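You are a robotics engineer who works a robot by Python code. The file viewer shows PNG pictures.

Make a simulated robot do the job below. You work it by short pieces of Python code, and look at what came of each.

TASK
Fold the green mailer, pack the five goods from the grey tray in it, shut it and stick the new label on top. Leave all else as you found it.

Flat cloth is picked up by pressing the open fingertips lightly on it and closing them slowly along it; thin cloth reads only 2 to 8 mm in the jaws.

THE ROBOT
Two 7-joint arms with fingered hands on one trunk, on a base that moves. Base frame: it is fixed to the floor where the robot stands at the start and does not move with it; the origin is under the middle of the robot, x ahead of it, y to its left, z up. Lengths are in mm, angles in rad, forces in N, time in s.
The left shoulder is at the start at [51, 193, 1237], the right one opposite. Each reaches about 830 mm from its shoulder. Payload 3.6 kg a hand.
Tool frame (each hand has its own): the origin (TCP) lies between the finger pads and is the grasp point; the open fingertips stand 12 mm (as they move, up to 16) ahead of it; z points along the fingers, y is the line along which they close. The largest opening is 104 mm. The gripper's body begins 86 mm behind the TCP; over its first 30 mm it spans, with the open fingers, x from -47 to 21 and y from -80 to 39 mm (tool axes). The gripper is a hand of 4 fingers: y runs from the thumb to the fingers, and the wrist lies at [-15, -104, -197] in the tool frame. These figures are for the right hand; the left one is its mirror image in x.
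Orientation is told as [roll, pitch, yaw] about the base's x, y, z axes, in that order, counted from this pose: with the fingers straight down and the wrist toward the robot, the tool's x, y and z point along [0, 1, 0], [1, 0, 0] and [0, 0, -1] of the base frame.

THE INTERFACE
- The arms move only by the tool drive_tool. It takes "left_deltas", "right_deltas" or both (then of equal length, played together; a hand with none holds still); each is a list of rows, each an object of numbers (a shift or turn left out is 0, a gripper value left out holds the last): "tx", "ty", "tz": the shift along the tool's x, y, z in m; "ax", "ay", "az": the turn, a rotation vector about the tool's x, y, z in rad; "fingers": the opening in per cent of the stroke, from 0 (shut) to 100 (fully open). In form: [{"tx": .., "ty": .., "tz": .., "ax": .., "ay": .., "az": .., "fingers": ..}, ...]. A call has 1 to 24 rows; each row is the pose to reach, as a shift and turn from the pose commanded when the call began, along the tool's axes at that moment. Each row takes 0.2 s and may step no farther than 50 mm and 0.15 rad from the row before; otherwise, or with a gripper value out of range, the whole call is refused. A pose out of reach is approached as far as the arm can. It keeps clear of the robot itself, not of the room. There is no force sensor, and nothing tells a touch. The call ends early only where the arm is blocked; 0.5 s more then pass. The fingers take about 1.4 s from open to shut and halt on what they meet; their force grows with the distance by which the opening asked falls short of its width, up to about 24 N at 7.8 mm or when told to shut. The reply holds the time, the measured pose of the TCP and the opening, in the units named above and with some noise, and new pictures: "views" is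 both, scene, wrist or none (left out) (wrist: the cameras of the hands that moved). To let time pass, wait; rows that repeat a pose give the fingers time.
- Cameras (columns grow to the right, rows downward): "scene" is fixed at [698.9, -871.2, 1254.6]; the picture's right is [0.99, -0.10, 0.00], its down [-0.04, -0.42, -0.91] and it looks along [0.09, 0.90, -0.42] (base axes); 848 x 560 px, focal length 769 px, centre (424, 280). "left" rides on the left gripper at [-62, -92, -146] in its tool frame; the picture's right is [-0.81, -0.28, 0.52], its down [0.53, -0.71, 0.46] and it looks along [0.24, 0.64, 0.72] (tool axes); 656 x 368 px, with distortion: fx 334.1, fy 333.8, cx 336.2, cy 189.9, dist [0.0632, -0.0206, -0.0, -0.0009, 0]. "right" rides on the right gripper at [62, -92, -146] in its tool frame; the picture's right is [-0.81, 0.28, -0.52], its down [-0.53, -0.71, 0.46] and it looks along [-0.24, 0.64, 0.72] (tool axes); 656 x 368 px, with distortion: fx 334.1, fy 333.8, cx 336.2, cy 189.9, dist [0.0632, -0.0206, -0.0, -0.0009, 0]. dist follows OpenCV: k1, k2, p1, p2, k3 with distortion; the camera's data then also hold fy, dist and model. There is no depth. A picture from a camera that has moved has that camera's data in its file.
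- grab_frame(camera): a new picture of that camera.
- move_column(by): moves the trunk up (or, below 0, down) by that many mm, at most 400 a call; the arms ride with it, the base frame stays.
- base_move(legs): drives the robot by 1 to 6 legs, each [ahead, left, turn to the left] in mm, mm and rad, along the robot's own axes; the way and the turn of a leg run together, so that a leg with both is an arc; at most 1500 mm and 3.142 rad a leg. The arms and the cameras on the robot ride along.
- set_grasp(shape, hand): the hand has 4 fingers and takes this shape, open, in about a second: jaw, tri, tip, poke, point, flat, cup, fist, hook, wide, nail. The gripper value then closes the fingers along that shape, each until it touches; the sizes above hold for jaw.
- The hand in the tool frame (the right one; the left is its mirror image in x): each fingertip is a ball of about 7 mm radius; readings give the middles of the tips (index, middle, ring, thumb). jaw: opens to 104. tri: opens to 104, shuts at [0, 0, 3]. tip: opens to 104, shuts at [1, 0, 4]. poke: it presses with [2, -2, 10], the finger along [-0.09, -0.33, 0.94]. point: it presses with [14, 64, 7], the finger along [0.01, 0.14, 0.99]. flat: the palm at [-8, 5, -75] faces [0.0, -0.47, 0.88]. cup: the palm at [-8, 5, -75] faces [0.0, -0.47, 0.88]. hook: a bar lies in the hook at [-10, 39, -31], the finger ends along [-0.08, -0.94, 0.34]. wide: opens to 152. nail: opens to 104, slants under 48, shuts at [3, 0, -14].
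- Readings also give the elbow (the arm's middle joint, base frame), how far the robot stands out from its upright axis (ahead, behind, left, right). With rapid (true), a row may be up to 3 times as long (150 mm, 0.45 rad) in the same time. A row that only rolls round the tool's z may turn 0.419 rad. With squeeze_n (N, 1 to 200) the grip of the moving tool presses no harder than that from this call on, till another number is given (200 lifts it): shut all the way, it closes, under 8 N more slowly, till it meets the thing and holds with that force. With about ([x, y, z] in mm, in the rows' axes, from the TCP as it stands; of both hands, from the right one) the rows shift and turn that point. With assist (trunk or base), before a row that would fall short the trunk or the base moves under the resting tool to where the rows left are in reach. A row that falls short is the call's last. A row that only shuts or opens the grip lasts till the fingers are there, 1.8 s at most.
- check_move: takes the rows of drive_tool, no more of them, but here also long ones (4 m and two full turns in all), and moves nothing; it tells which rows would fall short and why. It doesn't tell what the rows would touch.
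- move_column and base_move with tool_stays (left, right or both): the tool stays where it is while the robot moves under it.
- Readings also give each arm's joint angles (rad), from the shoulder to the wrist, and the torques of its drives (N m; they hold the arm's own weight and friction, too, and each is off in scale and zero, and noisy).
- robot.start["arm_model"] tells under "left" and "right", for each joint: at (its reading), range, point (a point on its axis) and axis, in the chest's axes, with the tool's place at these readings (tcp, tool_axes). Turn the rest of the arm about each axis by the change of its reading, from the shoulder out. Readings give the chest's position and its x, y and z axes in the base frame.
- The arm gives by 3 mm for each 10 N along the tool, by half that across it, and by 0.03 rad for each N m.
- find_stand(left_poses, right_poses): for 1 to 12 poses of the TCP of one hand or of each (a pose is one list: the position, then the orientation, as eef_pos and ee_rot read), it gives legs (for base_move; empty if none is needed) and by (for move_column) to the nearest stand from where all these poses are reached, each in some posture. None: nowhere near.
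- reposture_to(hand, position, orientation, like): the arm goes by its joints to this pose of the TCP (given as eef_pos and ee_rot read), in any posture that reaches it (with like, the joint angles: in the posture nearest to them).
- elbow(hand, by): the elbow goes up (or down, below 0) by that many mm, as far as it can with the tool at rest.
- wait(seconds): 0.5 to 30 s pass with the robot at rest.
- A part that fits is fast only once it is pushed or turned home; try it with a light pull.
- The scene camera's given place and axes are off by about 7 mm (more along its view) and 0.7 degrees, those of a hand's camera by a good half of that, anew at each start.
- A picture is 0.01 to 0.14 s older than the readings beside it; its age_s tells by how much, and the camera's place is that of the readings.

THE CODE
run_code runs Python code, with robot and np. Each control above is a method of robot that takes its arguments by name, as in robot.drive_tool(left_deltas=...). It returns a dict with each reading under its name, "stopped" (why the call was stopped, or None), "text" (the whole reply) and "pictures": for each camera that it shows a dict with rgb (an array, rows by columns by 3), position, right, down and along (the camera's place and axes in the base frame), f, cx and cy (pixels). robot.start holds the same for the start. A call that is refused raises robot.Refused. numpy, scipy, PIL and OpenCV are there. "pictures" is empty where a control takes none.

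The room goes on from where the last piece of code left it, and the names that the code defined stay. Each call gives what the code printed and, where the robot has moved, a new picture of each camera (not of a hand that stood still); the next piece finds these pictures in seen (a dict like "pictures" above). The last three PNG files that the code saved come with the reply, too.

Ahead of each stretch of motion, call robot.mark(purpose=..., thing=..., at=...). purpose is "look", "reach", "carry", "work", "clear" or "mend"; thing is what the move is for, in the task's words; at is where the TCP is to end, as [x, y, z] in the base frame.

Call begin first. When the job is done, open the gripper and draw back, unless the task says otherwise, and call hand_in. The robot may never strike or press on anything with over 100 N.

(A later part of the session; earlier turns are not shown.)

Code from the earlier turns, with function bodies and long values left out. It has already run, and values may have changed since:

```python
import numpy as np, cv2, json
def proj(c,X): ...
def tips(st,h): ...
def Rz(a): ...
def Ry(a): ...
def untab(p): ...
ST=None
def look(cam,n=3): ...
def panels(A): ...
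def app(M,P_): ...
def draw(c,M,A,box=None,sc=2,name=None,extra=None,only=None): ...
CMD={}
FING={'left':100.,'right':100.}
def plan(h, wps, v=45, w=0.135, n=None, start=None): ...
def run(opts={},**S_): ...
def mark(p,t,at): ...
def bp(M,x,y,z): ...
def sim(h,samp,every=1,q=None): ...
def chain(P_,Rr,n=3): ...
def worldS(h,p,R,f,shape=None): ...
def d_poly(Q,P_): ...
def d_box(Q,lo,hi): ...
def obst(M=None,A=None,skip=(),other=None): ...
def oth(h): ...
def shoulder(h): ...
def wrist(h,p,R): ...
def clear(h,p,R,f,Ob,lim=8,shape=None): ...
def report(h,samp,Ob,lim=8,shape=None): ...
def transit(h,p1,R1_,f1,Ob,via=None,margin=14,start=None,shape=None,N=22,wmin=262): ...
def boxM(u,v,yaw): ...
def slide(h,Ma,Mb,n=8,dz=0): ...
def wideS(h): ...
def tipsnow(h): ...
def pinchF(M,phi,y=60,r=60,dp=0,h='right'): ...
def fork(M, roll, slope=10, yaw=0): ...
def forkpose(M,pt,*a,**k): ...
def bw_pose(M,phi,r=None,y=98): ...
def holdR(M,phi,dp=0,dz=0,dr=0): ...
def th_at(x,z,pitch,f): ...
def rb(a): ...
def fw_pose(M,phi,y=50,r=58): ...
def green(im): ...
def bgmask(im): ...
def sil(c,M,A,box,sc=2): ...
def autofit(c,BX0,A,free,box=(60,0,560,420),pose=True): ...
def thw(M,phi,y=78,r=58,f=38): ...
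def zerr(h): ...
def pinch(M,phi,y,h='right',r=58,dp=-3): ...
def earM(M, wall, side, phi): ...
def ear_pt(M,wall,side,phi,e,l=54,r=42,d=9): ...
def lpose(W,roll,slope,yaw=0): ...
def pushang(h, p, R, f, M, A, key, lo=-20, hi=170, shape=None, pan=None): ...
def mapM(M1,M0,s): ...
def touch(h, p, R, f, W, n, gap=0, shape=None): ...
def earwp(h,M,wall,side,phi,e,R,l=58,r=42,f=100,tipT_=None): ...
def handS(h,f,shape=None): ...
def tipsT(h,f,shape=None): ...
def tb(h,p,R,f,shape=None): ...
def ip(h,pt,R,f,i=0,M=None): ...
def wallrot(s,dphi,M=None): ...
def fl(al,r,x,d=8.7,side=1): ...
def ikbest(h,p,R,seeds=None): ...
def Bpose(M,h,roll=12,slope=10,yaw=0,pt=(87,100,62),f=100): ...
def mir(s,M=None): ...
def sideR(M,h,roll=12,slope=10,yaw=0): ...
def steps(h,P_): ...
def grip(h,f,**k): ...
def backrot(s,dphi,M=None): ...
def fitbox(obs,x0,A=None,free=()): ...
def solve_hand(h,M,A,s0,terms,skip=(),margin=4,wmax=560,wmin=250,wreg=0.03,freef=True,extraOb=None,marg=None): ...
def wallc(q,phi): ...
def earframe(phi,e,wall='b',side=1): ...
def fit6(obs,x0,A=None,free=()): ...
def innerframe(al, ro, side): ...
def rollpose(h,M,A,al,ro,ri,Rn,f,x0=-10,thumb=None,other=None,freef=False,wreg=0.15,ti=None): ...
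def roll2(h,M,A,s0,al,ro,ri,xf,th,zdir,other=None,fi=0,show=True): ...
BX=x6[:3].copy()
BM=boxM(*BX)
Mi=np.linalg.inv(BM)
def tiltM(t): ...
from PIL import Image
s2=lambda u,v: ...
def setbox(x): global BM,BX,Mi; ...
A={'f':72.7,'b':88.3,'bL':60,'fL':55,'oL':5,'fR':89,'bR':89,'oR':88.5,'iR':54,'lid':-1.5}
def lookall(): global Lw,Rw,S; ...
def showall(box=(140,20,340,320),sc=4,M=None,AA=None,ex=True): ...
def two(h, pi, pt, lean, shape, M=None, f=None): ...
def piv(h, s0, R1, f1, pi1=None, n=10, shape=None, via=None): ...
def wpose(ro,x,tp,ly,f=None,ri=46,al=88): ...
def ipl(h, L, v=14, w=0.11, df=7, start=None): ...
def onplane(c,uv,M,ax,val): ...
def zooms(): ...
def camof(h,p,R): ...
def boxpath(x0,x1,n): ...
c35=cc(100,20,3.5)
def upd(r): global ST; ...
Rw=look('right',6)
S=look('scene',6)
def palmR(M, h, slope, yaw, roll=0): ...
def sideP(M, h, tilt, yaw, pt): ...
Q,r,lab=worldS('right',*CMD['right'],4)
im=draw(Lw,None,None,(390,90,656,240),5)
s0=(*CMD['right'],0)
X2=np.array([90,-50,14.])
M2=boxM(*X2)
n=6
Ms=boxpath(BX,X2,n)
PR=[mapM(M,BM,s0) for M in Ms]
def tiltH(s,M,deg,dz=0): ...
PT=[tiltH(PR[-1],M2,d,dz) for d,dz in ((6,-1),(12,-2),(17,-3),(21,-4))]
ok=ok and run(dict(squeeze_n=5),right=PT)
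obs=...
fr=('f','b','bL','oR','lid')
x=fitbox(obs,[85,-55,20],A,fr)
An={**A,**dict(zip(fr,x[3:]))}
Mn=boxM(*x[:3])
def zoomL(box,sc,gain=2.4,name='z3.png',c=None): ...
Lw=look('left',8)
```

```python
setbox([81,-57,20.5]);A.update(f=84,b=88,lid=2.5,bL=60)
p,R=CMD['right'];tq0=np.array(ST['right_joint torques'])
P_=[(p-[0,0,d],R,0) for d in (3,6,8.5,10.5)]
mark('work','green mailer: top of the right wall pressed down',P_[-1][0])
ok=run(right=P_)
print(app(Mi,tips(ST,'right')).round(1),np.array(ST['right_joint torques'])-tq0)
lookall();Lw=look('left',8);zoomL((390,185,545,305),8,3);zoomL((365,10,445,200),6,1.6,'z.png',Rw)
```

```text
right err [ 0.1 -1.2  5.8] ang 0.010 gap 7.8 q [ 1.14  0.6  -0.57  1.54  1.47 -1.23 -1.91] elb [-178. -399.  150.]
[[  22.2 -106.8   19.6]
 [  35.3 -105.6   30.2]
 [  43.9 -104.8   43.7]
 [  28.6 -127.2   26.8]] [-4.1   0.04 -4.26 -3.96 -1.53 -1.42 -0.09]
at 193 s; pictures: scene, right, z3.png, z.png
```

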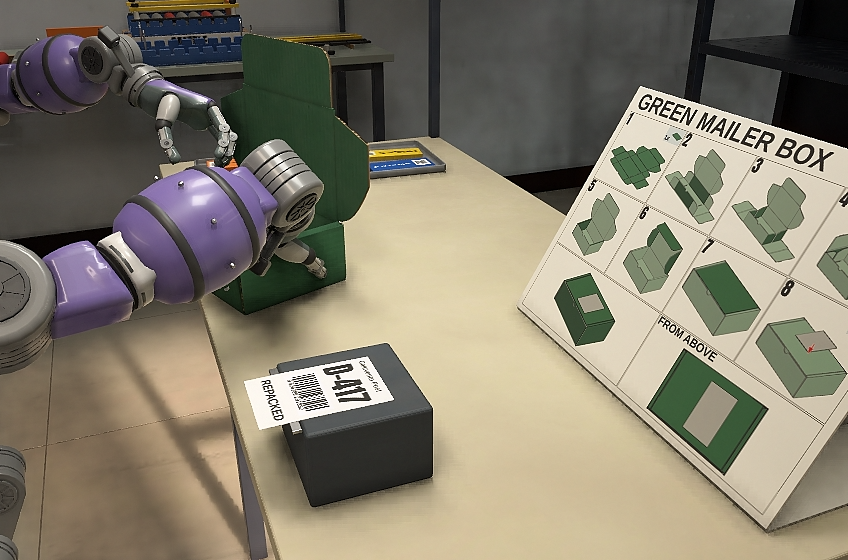

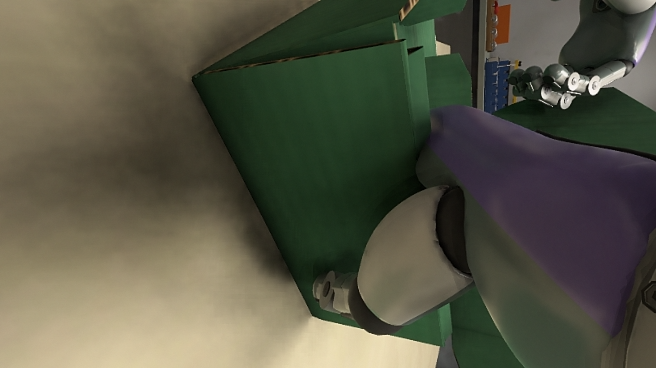

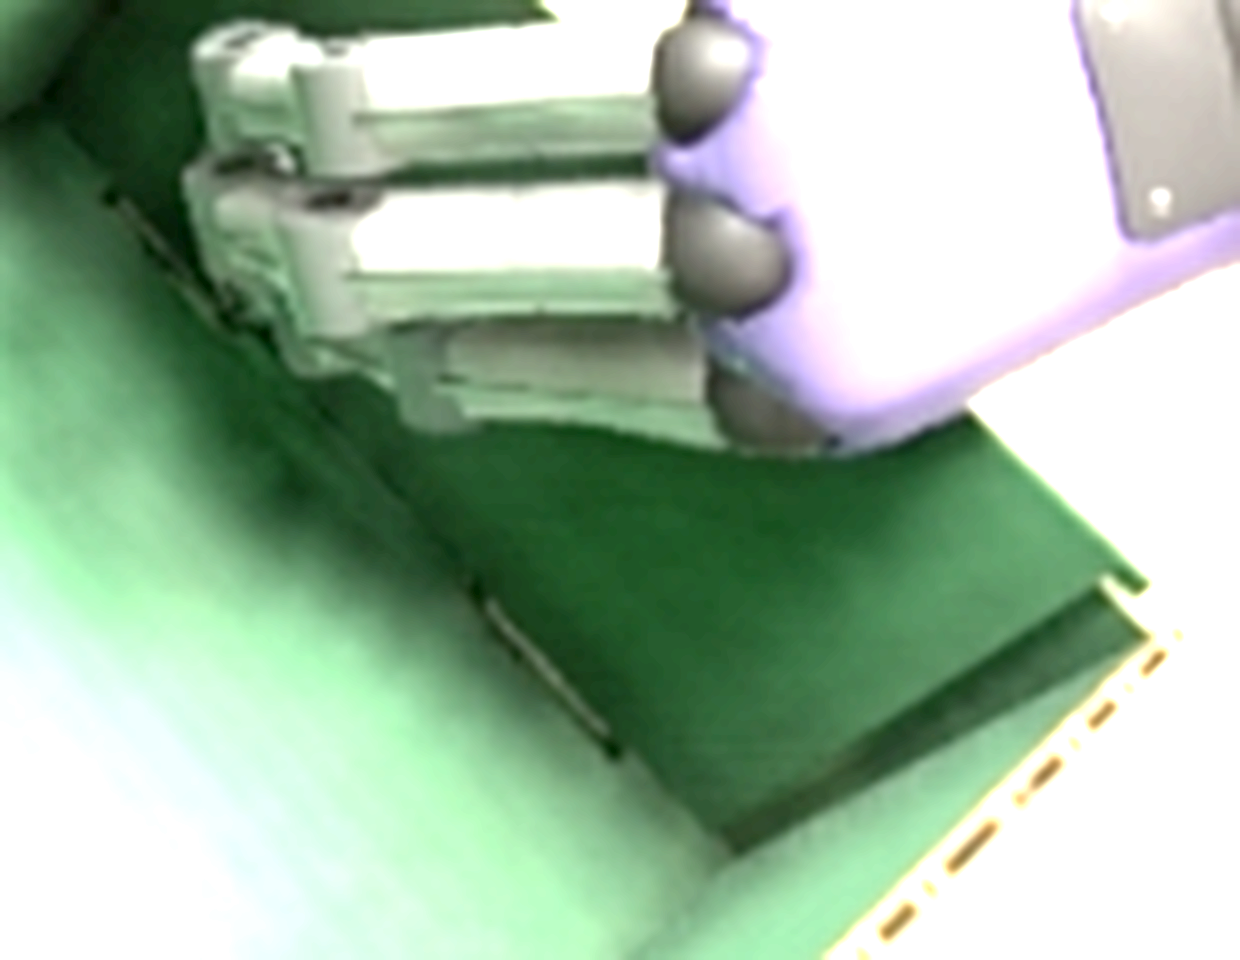

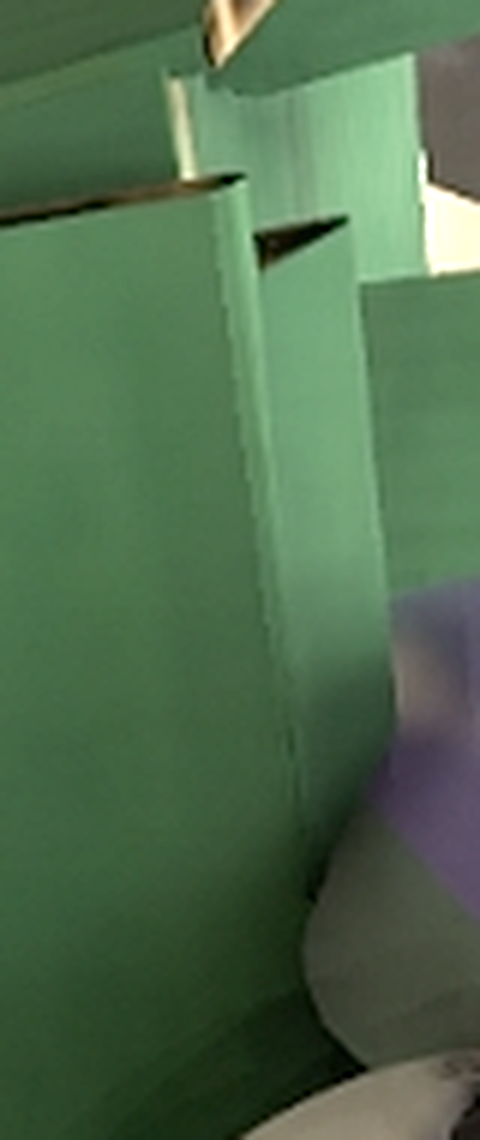

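```python
p,R=CMD['right'];L0=Lw
ok=run(dict(squeeze_n=2.5),right=[(p-[0,0,d],R,0) for d in (1.5,3,4)])
print(app(Mi,tips(ST,'right')).round(1),np.array(ST['right_joint torques'])-tq0)
lookall();Lw=look('left',8);zoomL((390,185,545,305),8,3);zoomL((365,10,465,220),5,1.6,'z.png',Rw)
```

```text
right err [-0.5 -2.1  6.5] ang 0.014 gap 6.7 q [ 1.14  0.6  -0.57  1.53  1.47 -1.24 -1.91] elb [-179. -398.  150.]
[[  21.2 -108.5   15.6]
 [  34.4 -106.3   26.8]
 [  43.1 -105.1   40.1]
 [  26.1 -128.7   22.3]] [-5.11 -0.11 -5.04 -5.14 -2.27 -1.07 -0.34]
at 194 s; pictures: scene, right, z3.png, z.png
```

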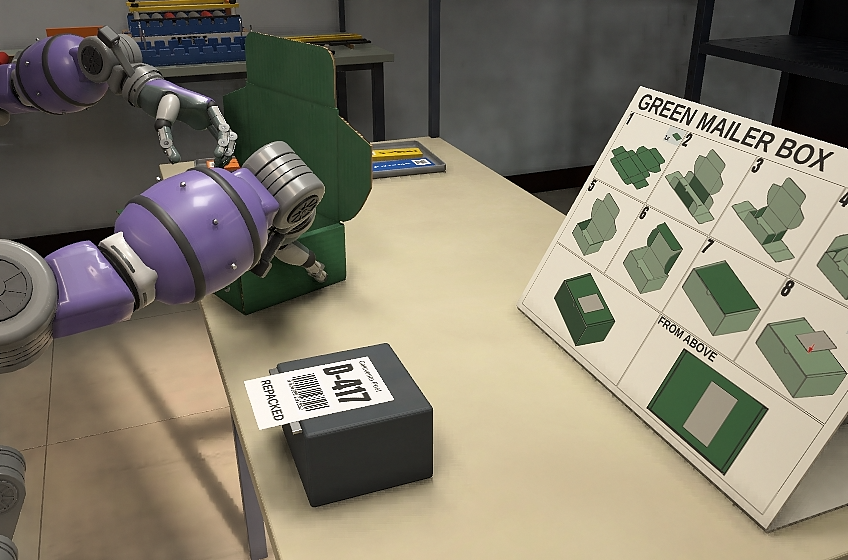

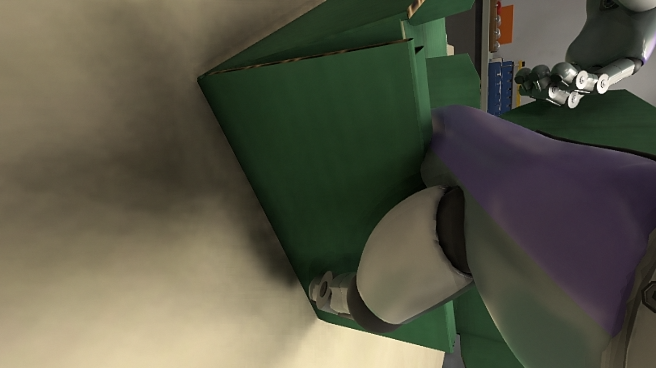

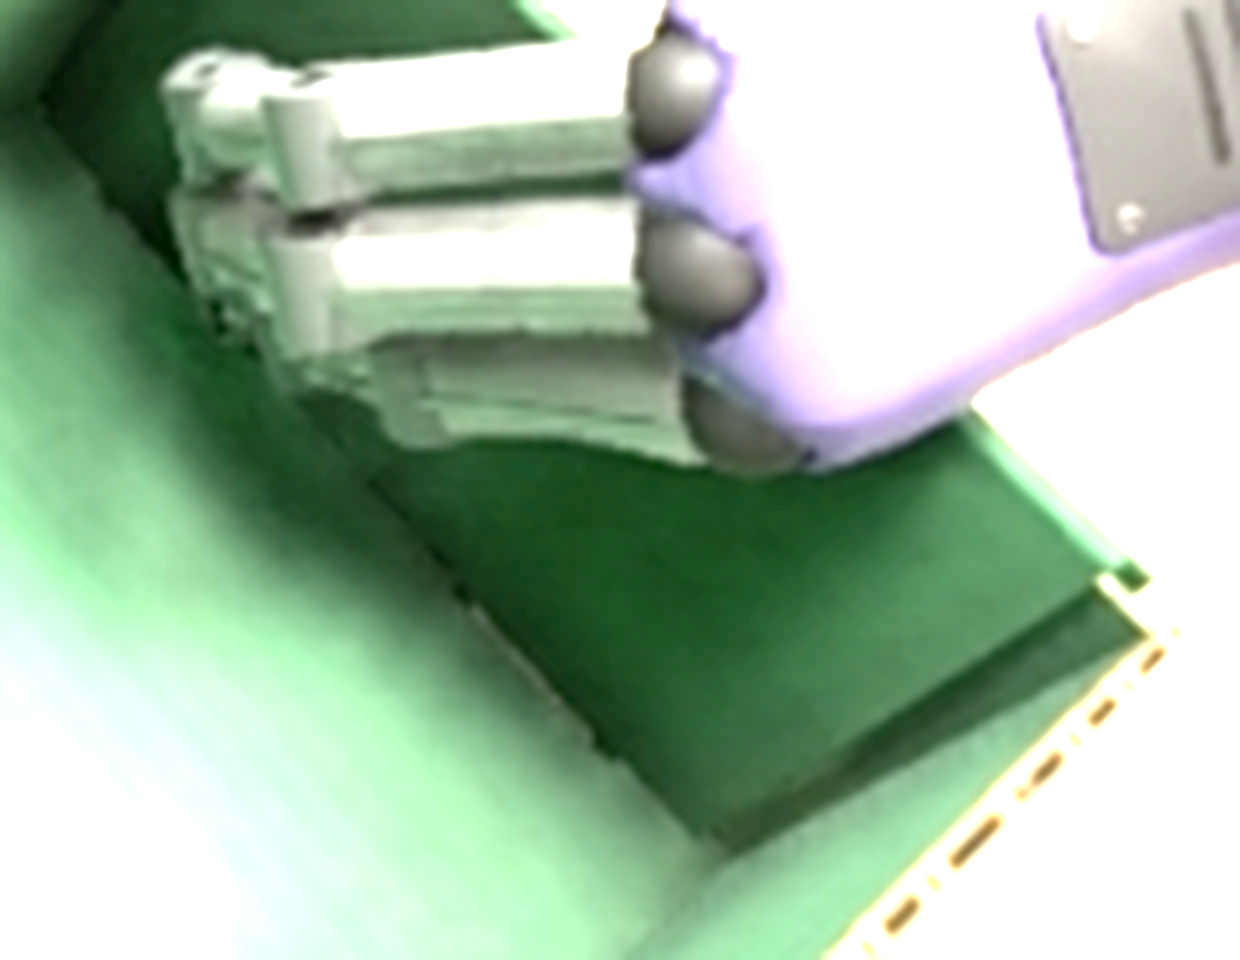

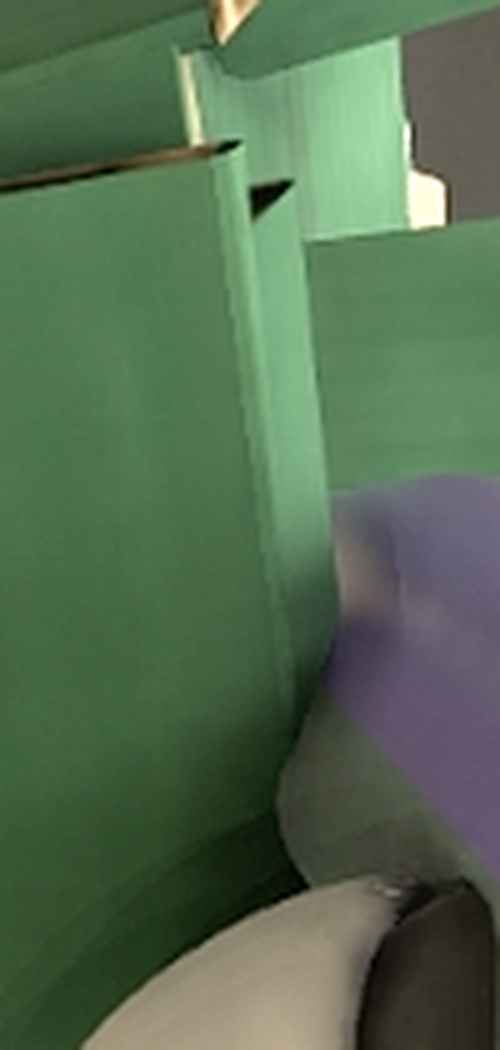

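```python
p,R=CMD['right']
P_=[(p,R,22),(p,R,22),(p+[0,0,4],R,22),(p+[0,0,14],R,22),(p+[0,0,36]-R[:,2]*6,R,22)]
mark('clear','green mailer: right wall let go',P_[-1][0])
ok=run(dict(squeeze_n=200),right=P_)
lookall();Lw=look('left',8);zoomL((390,185,545,305),8,3);draw(Rw,None,None,None,2,'r.png');draw(S,None,None,(100,20,420,320),3.5,'s.png')
```

```text
right err [ 1.9 -2.3 -1. ] ang 0.002 gap 31.2 q [ 1.16  0.63 -0.55  1.6   1.49 -1.27 -1.85] elb [-175. -405.  160.]
at 197 s; pictures: scene, right, z3.png, r.png, s.png
```

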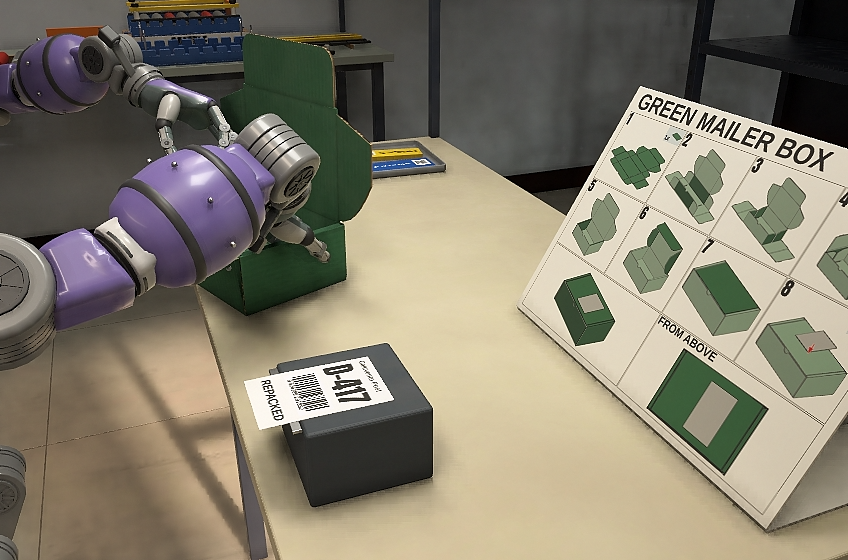

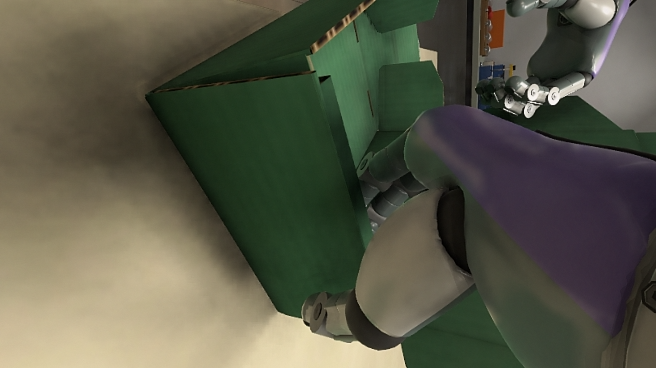

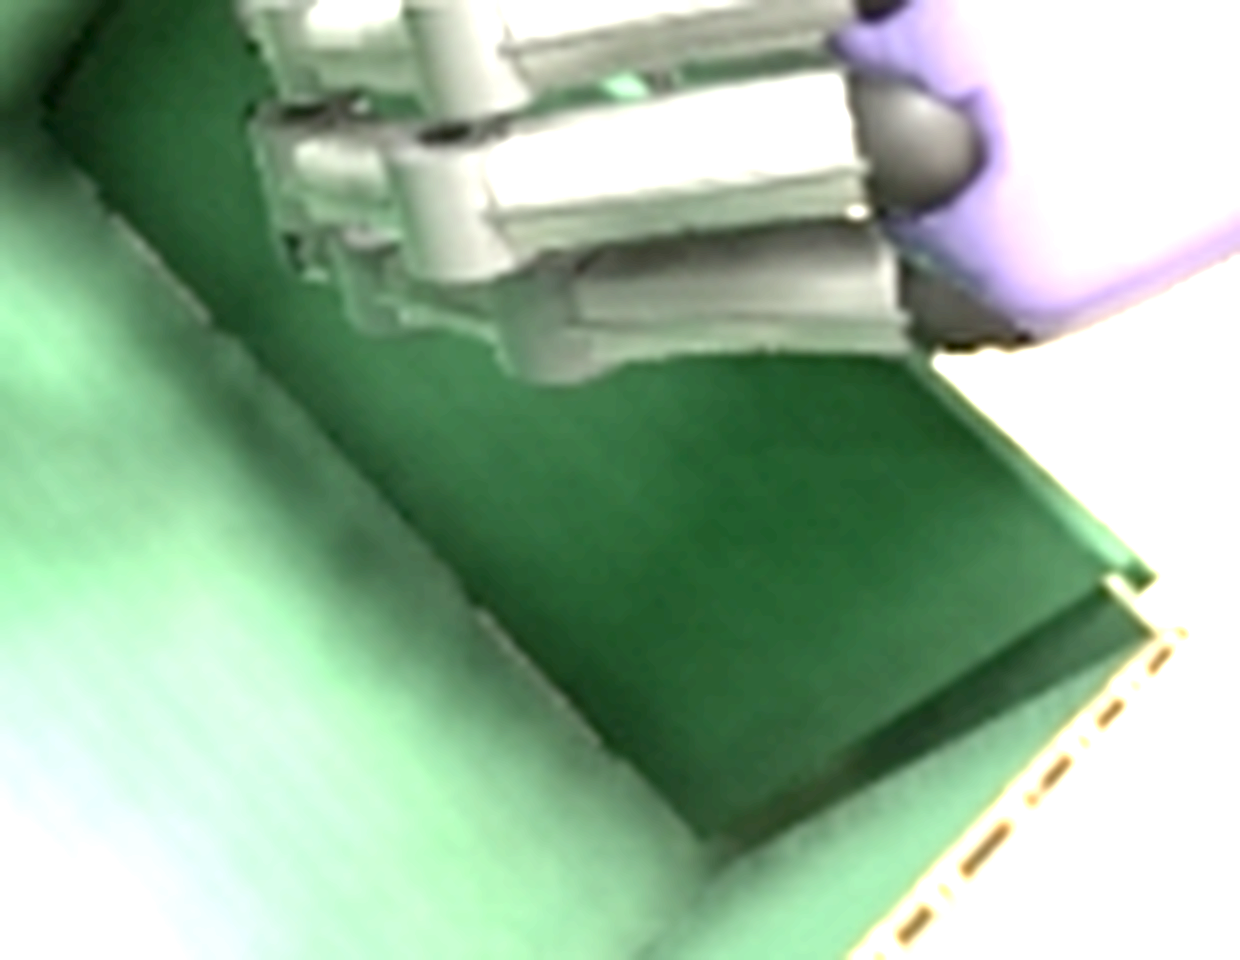

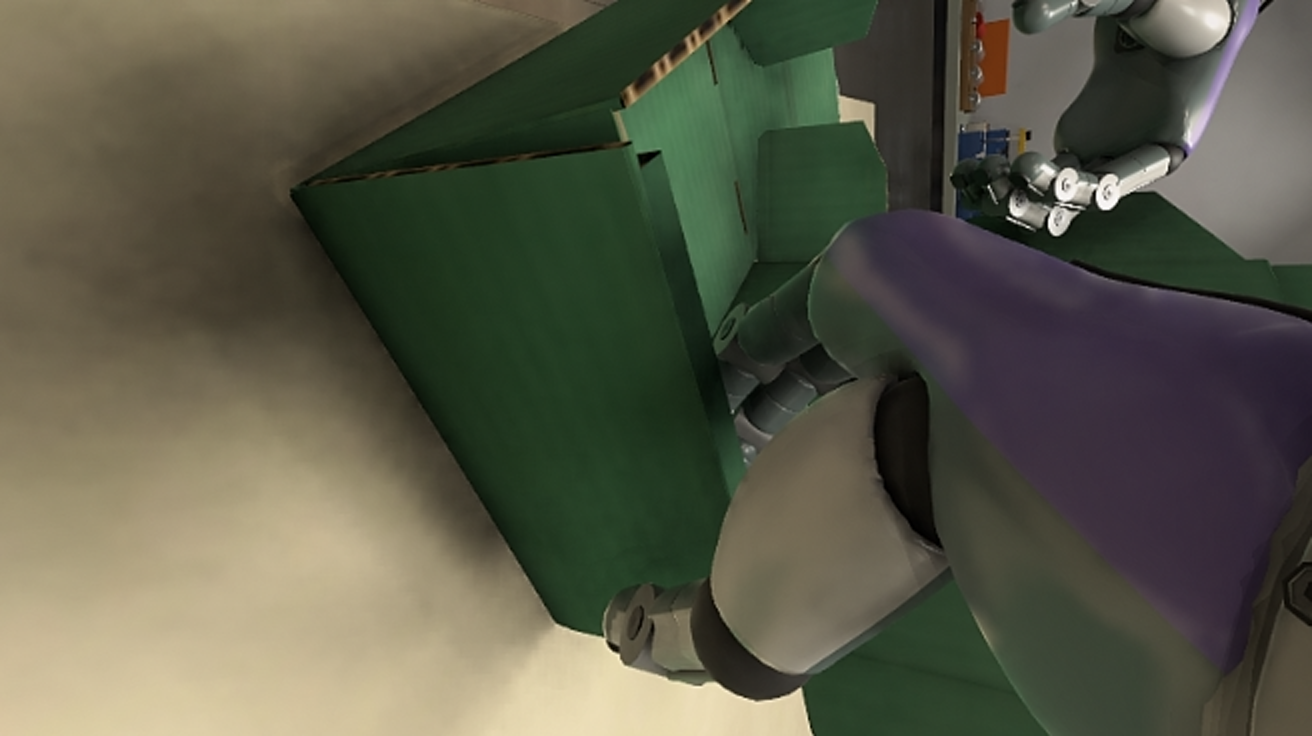

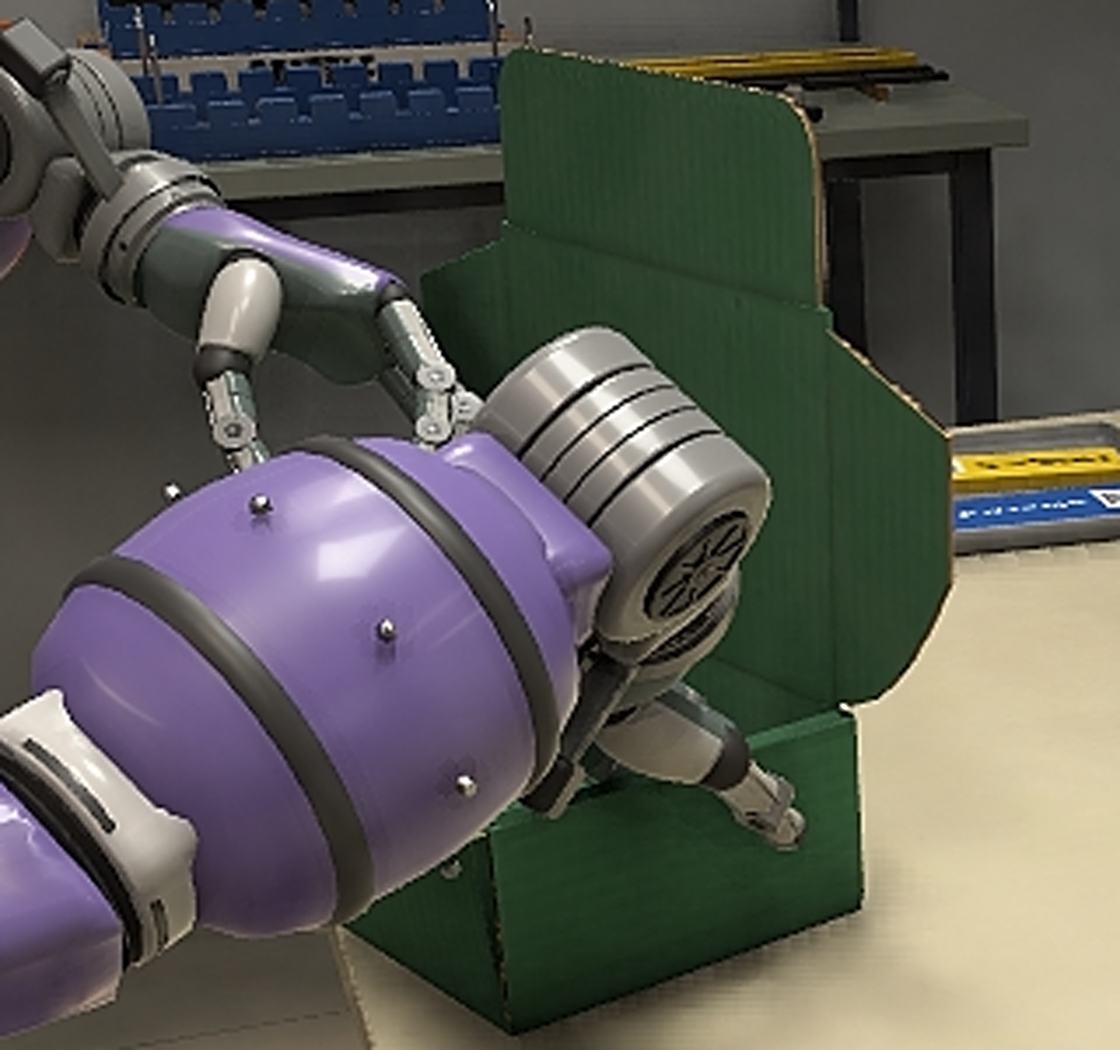

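```python
obs=[(S,c35(513,1035),'oR',0),(S,c35(862,909),'oR',1),(S,c35(857,713),'oR',2),(S,c35(494,832),'oR',3),(S,c35(830,311),'lid',1),(S,c35(950,433),'dR',4),(S,c35(503,222),'lid',2),(S,c35(423,273),'dL',4),
(Rw,s2(292,191),'oR',0),(Rw,s2(554,622),'oR',1),(Rw,s2(626,146),'oR',3),(Rw,s2(626,101),'f',6),(Rw,s2(762,131),'bL',1),(Rw,s2(864,121),'bL',2),(Rw,s2(760,66),'fL',1),(Rw,s2(868,36),'fL',2),(Rw,s2(756,262),'b',3),(Rw,s2(1153,193),'dL',4),(Rw,s2(736,181),'sL1',3),(Rw,s2(745,232),'sL1',2),(Rw,s2(875,103),'iL',2),
(Lw,s2(1074,528),'f',6)]
Image.fromarray(Lw['rgb']).resize((1312,736),Image.LANCZOS).save('l.png')
fr=('f','b','bL','fL','oR','lid')
x=fitbox(obs[:-2]+obs[-1:],BX,A,fr)
setbox(x);A.update(dict(zip(fr,x[3:])));A.update(oR=90,iR=180,oL=6,iL=0)
draw(Rw,BM,A,(280,0,656,200),3.5,'r.png');draw(Lw,BM,A,None,2,'l.png')
P=panels(A);print(P['fL'].round(),P['bL'].round())
```

```text
[ 79.9 -58.6  21.6] {'f': 83.5, 'b': 86.1, 'bL': 59.7, 'fL': 55.4, 'oR': 91.3, 'lid': 4.5} median 2.6 bad [('f', 6, 7), ('dL', 4, 4)]
[[-76. 118.   3.]
 [-18. 158.  10.]
 [-24. 158.  66.]
 [-44. 145.  76.]
 [-85. 118.  76.]] [[ 76. 118.   3.]
 [ 15. 154.   7.]
 [ 19. 154.  64.]
 [ 39. 142.  75.]
 [ 81. 118.  76.]]
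at 197 s; pictures: r.png, l.png
```

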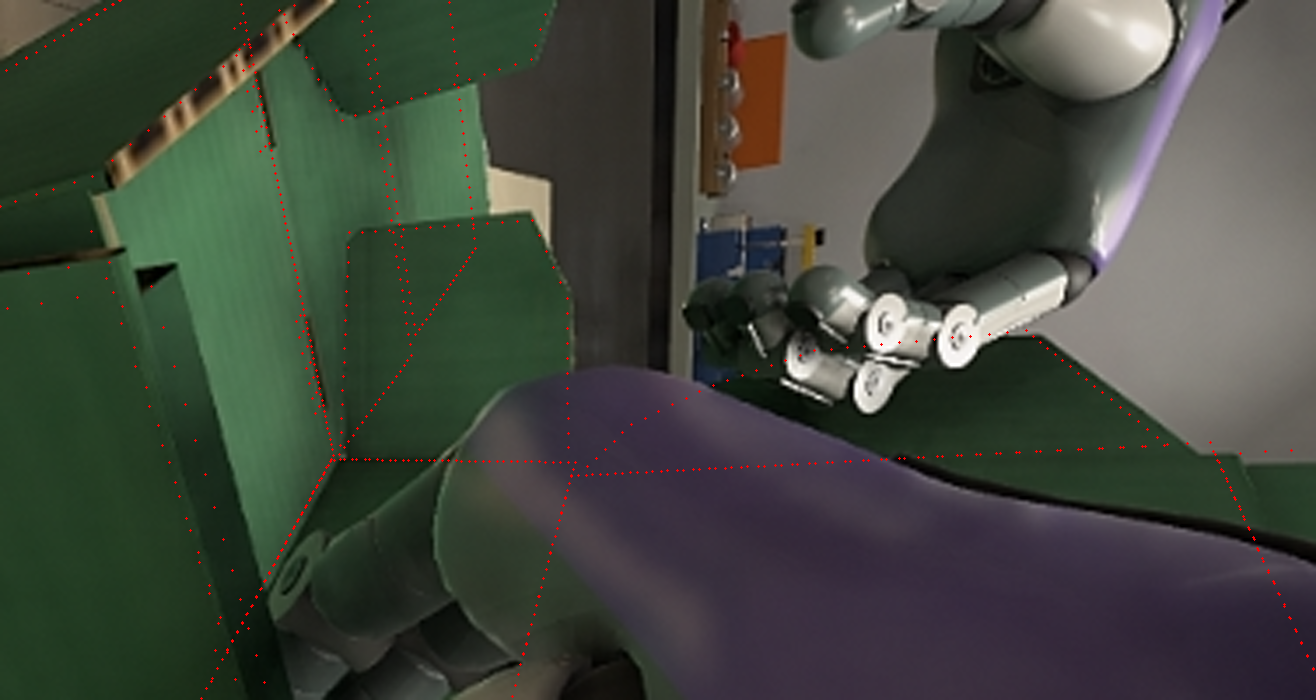

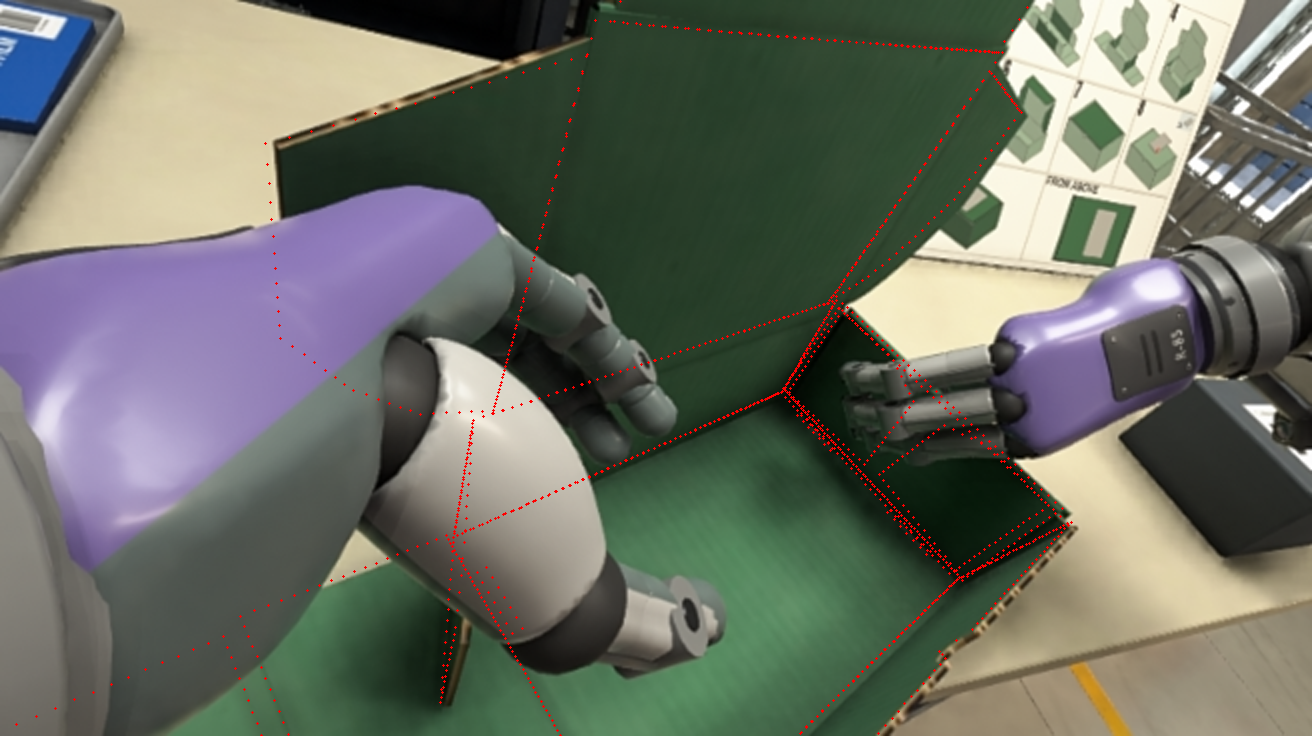

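```python
A.update(oL=9)
Rv=sideP(BM,'right',0,0,(0,0,0))[1];fR_=34
def E(y,z,f=fR_,x=-3,M=None,R=None): return ip('right',(x,y,z),Rv if R is None else R,f,1,M)
Rl=sideR(BM,'left',14,36,0)
def lowest(h,s,M=None):
    Q,r,lab=worldS(h,*s);Qb=app(Mi if M is None else np.linalg.inv(M),Q);i=(Qb[:,2]-r).argmin();return lab[i],Qb[i].round(1),round(Qb[i,2]-r[i],1)
sp=ip('left',(42,248,8.2),Rl,60,2);print(tb('left',*sp),lowest('left',sp),untab(bp(BM,42,248,0)).round(),clear('left',*sp,obst(BM,{**A,'oL':0}),30))
spa=(sp[0]+[0,0,45],Rl,60)
Ob=obst(BM,A)
PL=transit('left',*spa,Ob,margin=22);PL=plan('left',PL,v=38)
sR0=(*CMD['right'],FING['right'])
PR=transit('right',*E(177,104),obst(BM,A),margin=18,via=(0,0,30));PR=plan('right',PR,v=36)
print(len(PL),len(PR))
N=max(len(PL)+3,len(PR)+3)
PLf=PL+plan('left',[(sp[0]-[0,0,2],Rl,60)],n=3,start=spa);PLf+=[PLf[-1]]*(N-len(PLf))
PRf=[sR0]*(N-3-len(PR))+PR+plan('right',[E(177,44)],n=3,start=PR[-1])
for a,b in zip(PLf,PRf): print(clear('left',*a,obst(BM,A,other=worldS('right',*b)),25),'|',clear('right',*b,Ob,20))
sim('left',PLf,4);q=sim('right',PRf,4)
for s in (E(112,36),E(103,14),E(103,5.5)):
    print(tb('right',*s),pushang('right',*s,BM,A,'fL',40,140),pushang('right',*s,BM,A,'bL',40,140),clear('right',*s,obst(BM,A,skip=('fL','bL')),20))
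sim('right',[E(103,5.5)],q=q)
```

```text
[[49, 226, 33], [46, 235, 19], [42, 248, 8], [-55, 215, 50]] ('f2_9', array([ 42. , 248. ,   8.2]), np.float64(1.2)) [ 28. 187.   1.] W246 table:f2_9 3, iL:f2_9 0
left transit worst 0.3
right transit worst 1.4
5 10
W259  | W444 bR:th_9 19, oR:th_9 14, iR:f0_9 17
W249 bL:f2_9 23 | W443 
W254  | W442 
W243  | W436 
W220 iL:f2_9 24 | W432 
W229 iL:f2_9 9 | W432 
W237 table:f2_9 16, iL:f2_9 -7 | W436 
W247 table:f2_9 0, iL:f2_4 -10 | W446 
W247 table:f2_9 0, iL:f2_4 -10 | W457 
W247 table:f2_9 0, iL:f2_4 -10 | W468 
W247 table:f2_9 0, iL:f2_4 -10 | W469 fL:f0_9 18
W247 table:f2_9 0, iL:f2_4 -10 | W470 fL:f0_9 11, bL:f2_9 17
W247 table:f2_9 0, iL:f2_4 -10, other:th_9 22 | W472 fL:f0_9 11, bL:f2_9 16
  1 [ 0.63  1.05 -0.33  2.35  0.99 -0.78  1.3 ] e0 m0.17 j4 elb [-305.  417.  193.] wr [-96. 223. 244.]
  5 [ 0.07  0.93  0.11  2.45  0.64 -0.85  1.65] e0 m0.06 j4 elb [-404.  404.  174.] wr [-160.  253.  212.]
  9 [ 0.06  0.79  0.05  2.35  0.61 -0.79  1.48] e0 m0.17 j4 elb [-422.  373.  141.] wr [-160.  253.  165.]
  13 [ 0.06  0.73  0.08  2.35  0.63 -0.82  1.41] e0 m0.17 j4 elb [-426.  361.  131.] wr [-160.  253.  165.]
  1 [ 1.26  0.67 -0.6   1.64  1.53 -1.31 -1.72] e0 m0.70 j6 elb [-162. -415.  181.] wr [  86. -292.  265.]
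  5 [ 1.58  0.61 -0.95  1.72  1.6  -1.32 -1.22] e0 m0.68 j6 elb [-109. -395.  237.] wr [  80. -195.  325.]
  9 [ 1.74  0.31 -1.21  1.6   1.64 -1.31 -0.8 ] e0 m0.70 j6 elb [ -63. -305.  257.] wr [ 70. -55. 318.]
  13 [ 1.65  0.22 -1.31  1.49  1.6  -1.22 -0.83] e0 m0.63 j2 elb [ -68. -277.  227.] wr [ 66. -22. 247.]
[[-20, 112, 36], [-3, 112, 36], [13, 113, 40], [-14, 45, 37]] (np.float64(104.0), 'f0_9') (np.float64(102.0), 'f2_9') W476 
[[-20, 103, 14], [-3, 103, 14], [13, 104, 18], [-14, 36, 15]] (np.float64(113.0), 'f0_9') (np.float64(110.0), 'f2_9') W481 table:f1_9 8, base:f1_9 6, oL:f1_9 14
[[-20, 103, 6], [-3, 103, 6], [13, 104, 10], [-14, 36, 7]] (np.float64(115.0), 'f0_1') (np.float64(113.0), 'f2_1') W483 table:f1_9 -0, base:f1_9 -3, oL:f1_8 9
  1 [ 1.58  0.36 -1.28  1.44  1.64 -1.24 -1.04] e0 m0.76 j2 elb [ -85. -318.  213.] wr [ 93. -90. 208.]
at 197 s; pictures: none, as the robot has not moved
```

```python
Rl=sideR(BM,'left',10,36,-8)
sp=ip('left',(42,246,8.2),Rl,50,2);spa=(sp[0]+[0,0,45],Rl,50)
print(lowest('left',sp),clear('left',*sp,obst(BM,{**A,'oL':0}),40))
PL=plan('left',transit('left',*spa,Ob,margin=22),v=30)
PLf=PL+plan('left',[(sp[0]-[0,0,1.5],Rl,50)],n=4,start=spa)
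PRf=PR+plan('right',[E(177,44)],n=3,start=PR[-1])
PLf+=[PLf[-1]]*(len(PRf)-len(PLf))
# finger values in few, large steps
PLf=[(a[0],a[1],50 if i>=2 else 30) for i,a in enumerate(PLf)];PRf=[(a[0],a[1],34 if i>=4 else 22) for i,a in enumerate(PRf)]
for a,b in zip(PLf,PRf): print(clear('left',*a,obst(BM,A,other=worldS('right',*b)),22),'|',clear('right',*b,Ob,18))
print(steps('left',PLf),steps('right',PRf))
mark('reach','green mailer: left ears, flap steadied',PRf[-1][0])
ok=run(left=PLf,right=PRf)
print(app(Mi,tips(ST,'left')).round(),app(Mi,tips(ST,'right')).round())
lookall();showall(box=(60,20,420,320),sc=3.2,M=BM,AA={**A,'oL':2})
```

```text
('f2_9', array([ 42. , 246. ,   8.2]), np.float64(1.2)) W282 table:f2_9 2, tray:f2_3 31, oL:f1_9 32, iL:f2_9 0
left transit worst 0.2
W266  | W444 oR:th_9 13, iR:f0_9 16
W258  | W443 
W259  | W442 
W256  | W436 
W259  | W432 
W264 iL:f2_9 13 | W432 
W270 iL:f2_9 2 | W436 
W276 table:f2_9 13, iL:f2_8 -8 | W446 
W283 table:f2_9 1, iL:f2_4 -10 | W457 
W283 table:f2_9 1, iL:f2_4 -10 | W468 
W283 table:f2_9 1, iL:f2_4 -10 | W469 
W283 table:f2_9 1, iL:f2_4 -10 | W470 fL:f0_9 11, bL:f2_9 17
W283 table:f2_9 1, iL:f2_4 -10 | W472 fL:f0_9 11, bL:f2_9 16
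(np.float64(27.3), np.float64(0.081)) (np.float64(35.0), np.float64(0.094))
left err [ 1.1 -1.1  1.8] ang 0.021 gap 73.5 q [ 0.04  1.07 -0.02  2.24  0.8  -0.47  1.37] elb [-395.  425.  207.]
right err [ 1.2 -0.9 -0.6] ang 0.003 gap 49.1 q [ 1.41  0.12 -0.96  1.48  1.32 -1.5  -0.87] elb [-100. -248.  169.]
[[ 44. 221.  33.]
 [ 42. 231.  20.]
 [ 42. 243.   9.]
 [-47. 230.  40.]] [[-20. 175.  43.]
 [ -2. 176.  43.]
 [ 14. 177.  48.]
 [-11. 108.  45.]]
at 200 s; pictures: scene, right, left, s.png, r.png, l.png
```

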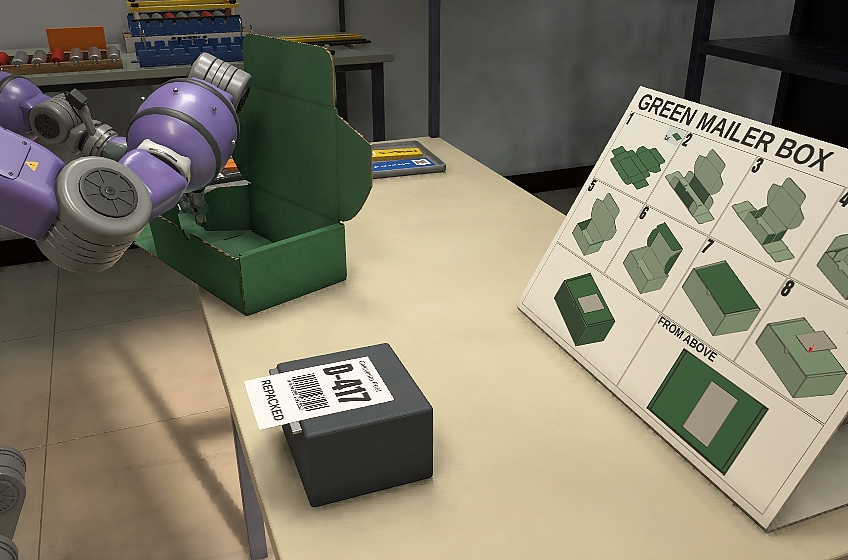

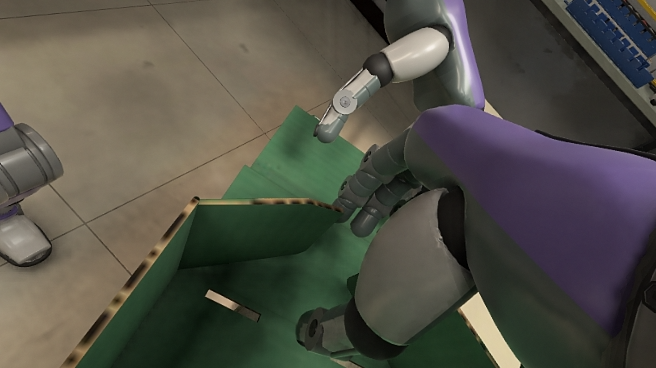

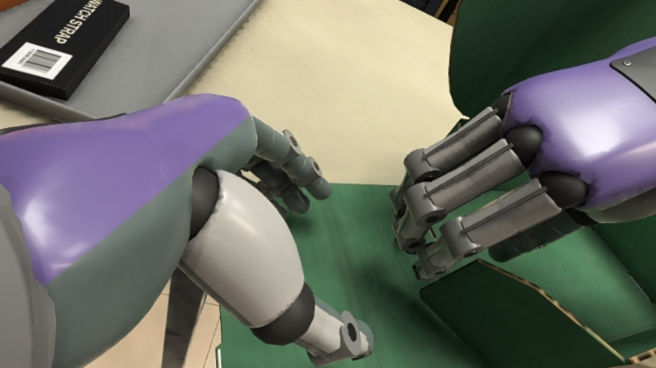

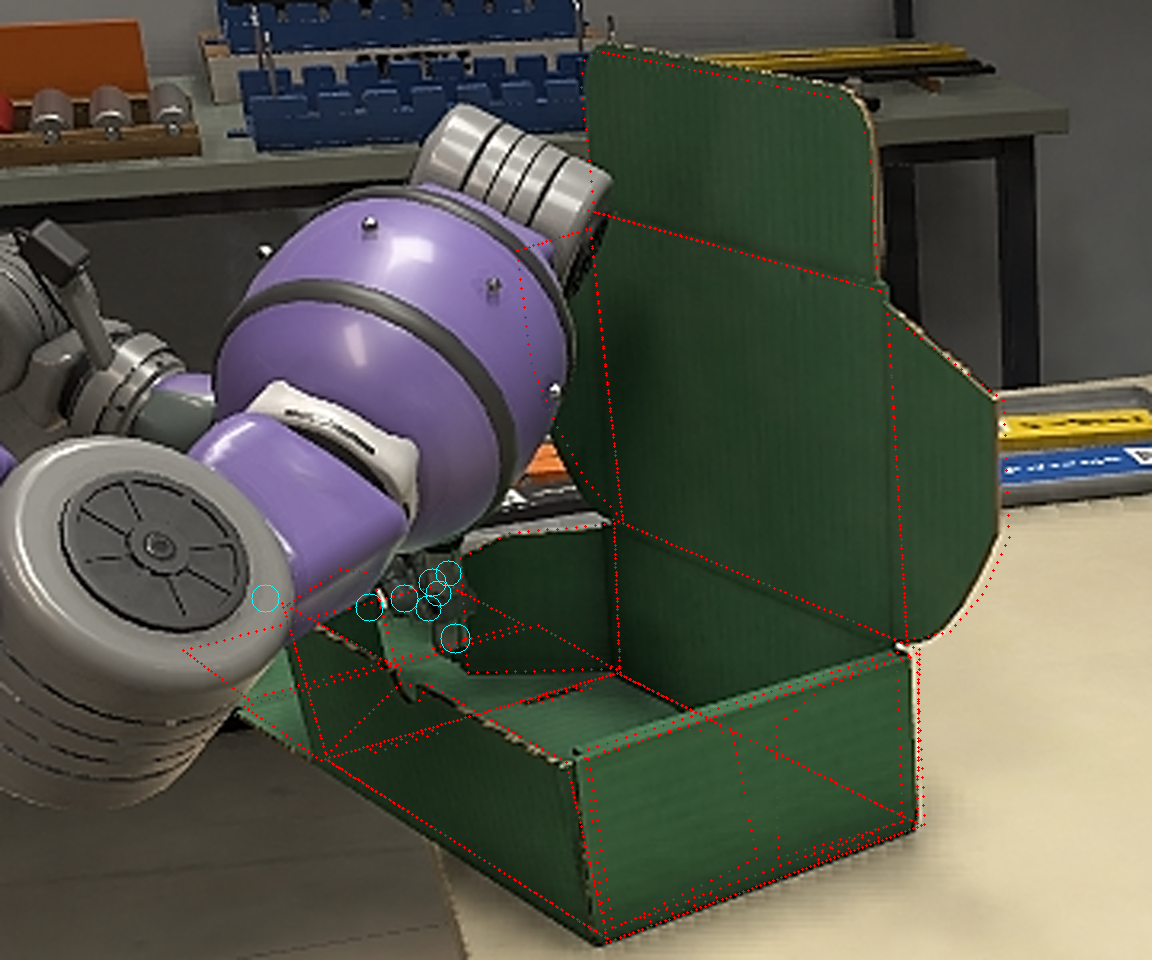

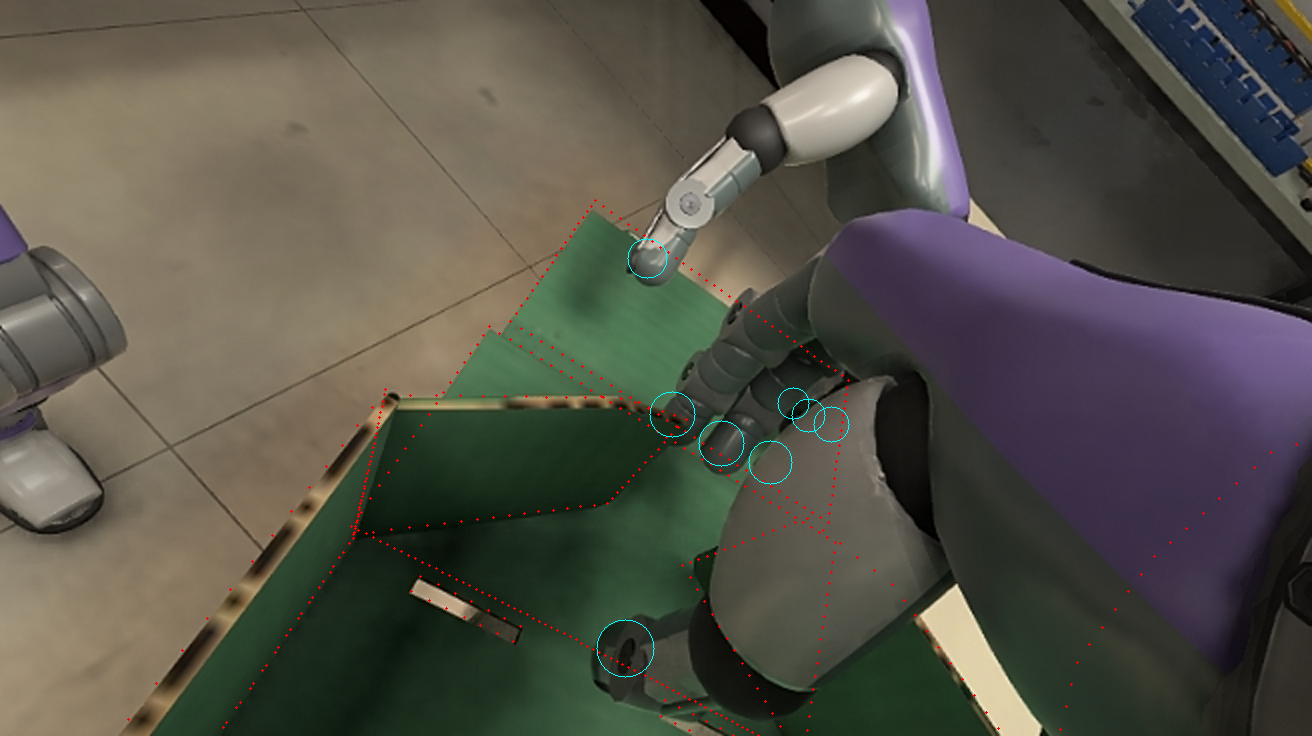

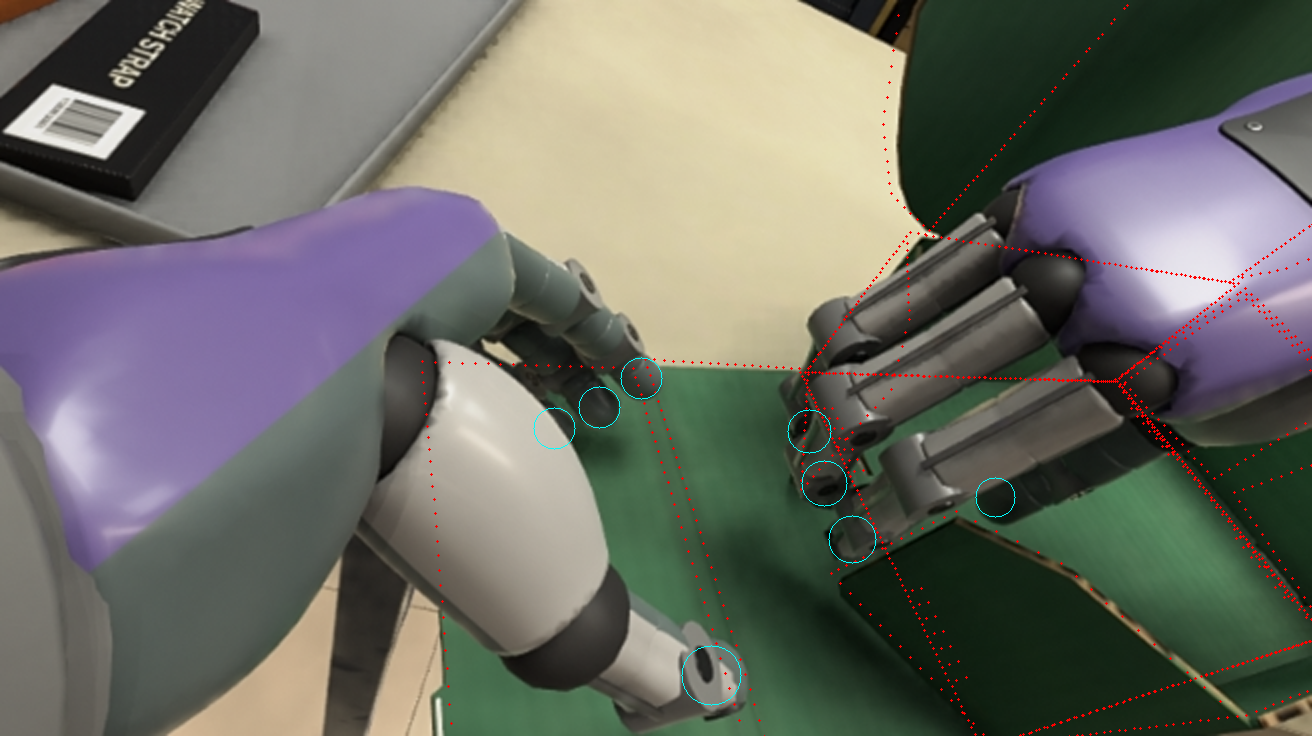

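```python
P_=plan('right',[(*E(140,40,x=-2.5),16),(*E(112,33,x=-2.5),14),(*E(104,15,x=-2.5),10),(*E(104,5.2,x=-2.5),5)]);print(len(P_))
mark('work','green mailer: left ears folded in and held',P_[-1][0])
ok=run(right=P_)
print(app(Mi,tips(ST,'right')).round(1))
lookall();showall(box=(60,20,420,320),sc=3.2,M=BM,AA={**A,'oL':2,'fL':113,'bL':111})
```

```text
9
right err [ 0.2 -1.5  4.4] ang 0.006 gap 52.5 q [ 1.37  0.25 -0.91  1.44  1.36 -1.5  -1.05] elb [-110. -289.  163.]
[[-20.6 102.1   9.6]
 [ -2.5 102.9   9.7]
 [ 13.2 102.1  13.7]
 [-13.7  34.6  10.8]]
at 203 s; pictures: scene, right, s.png, r.png, l.png
```

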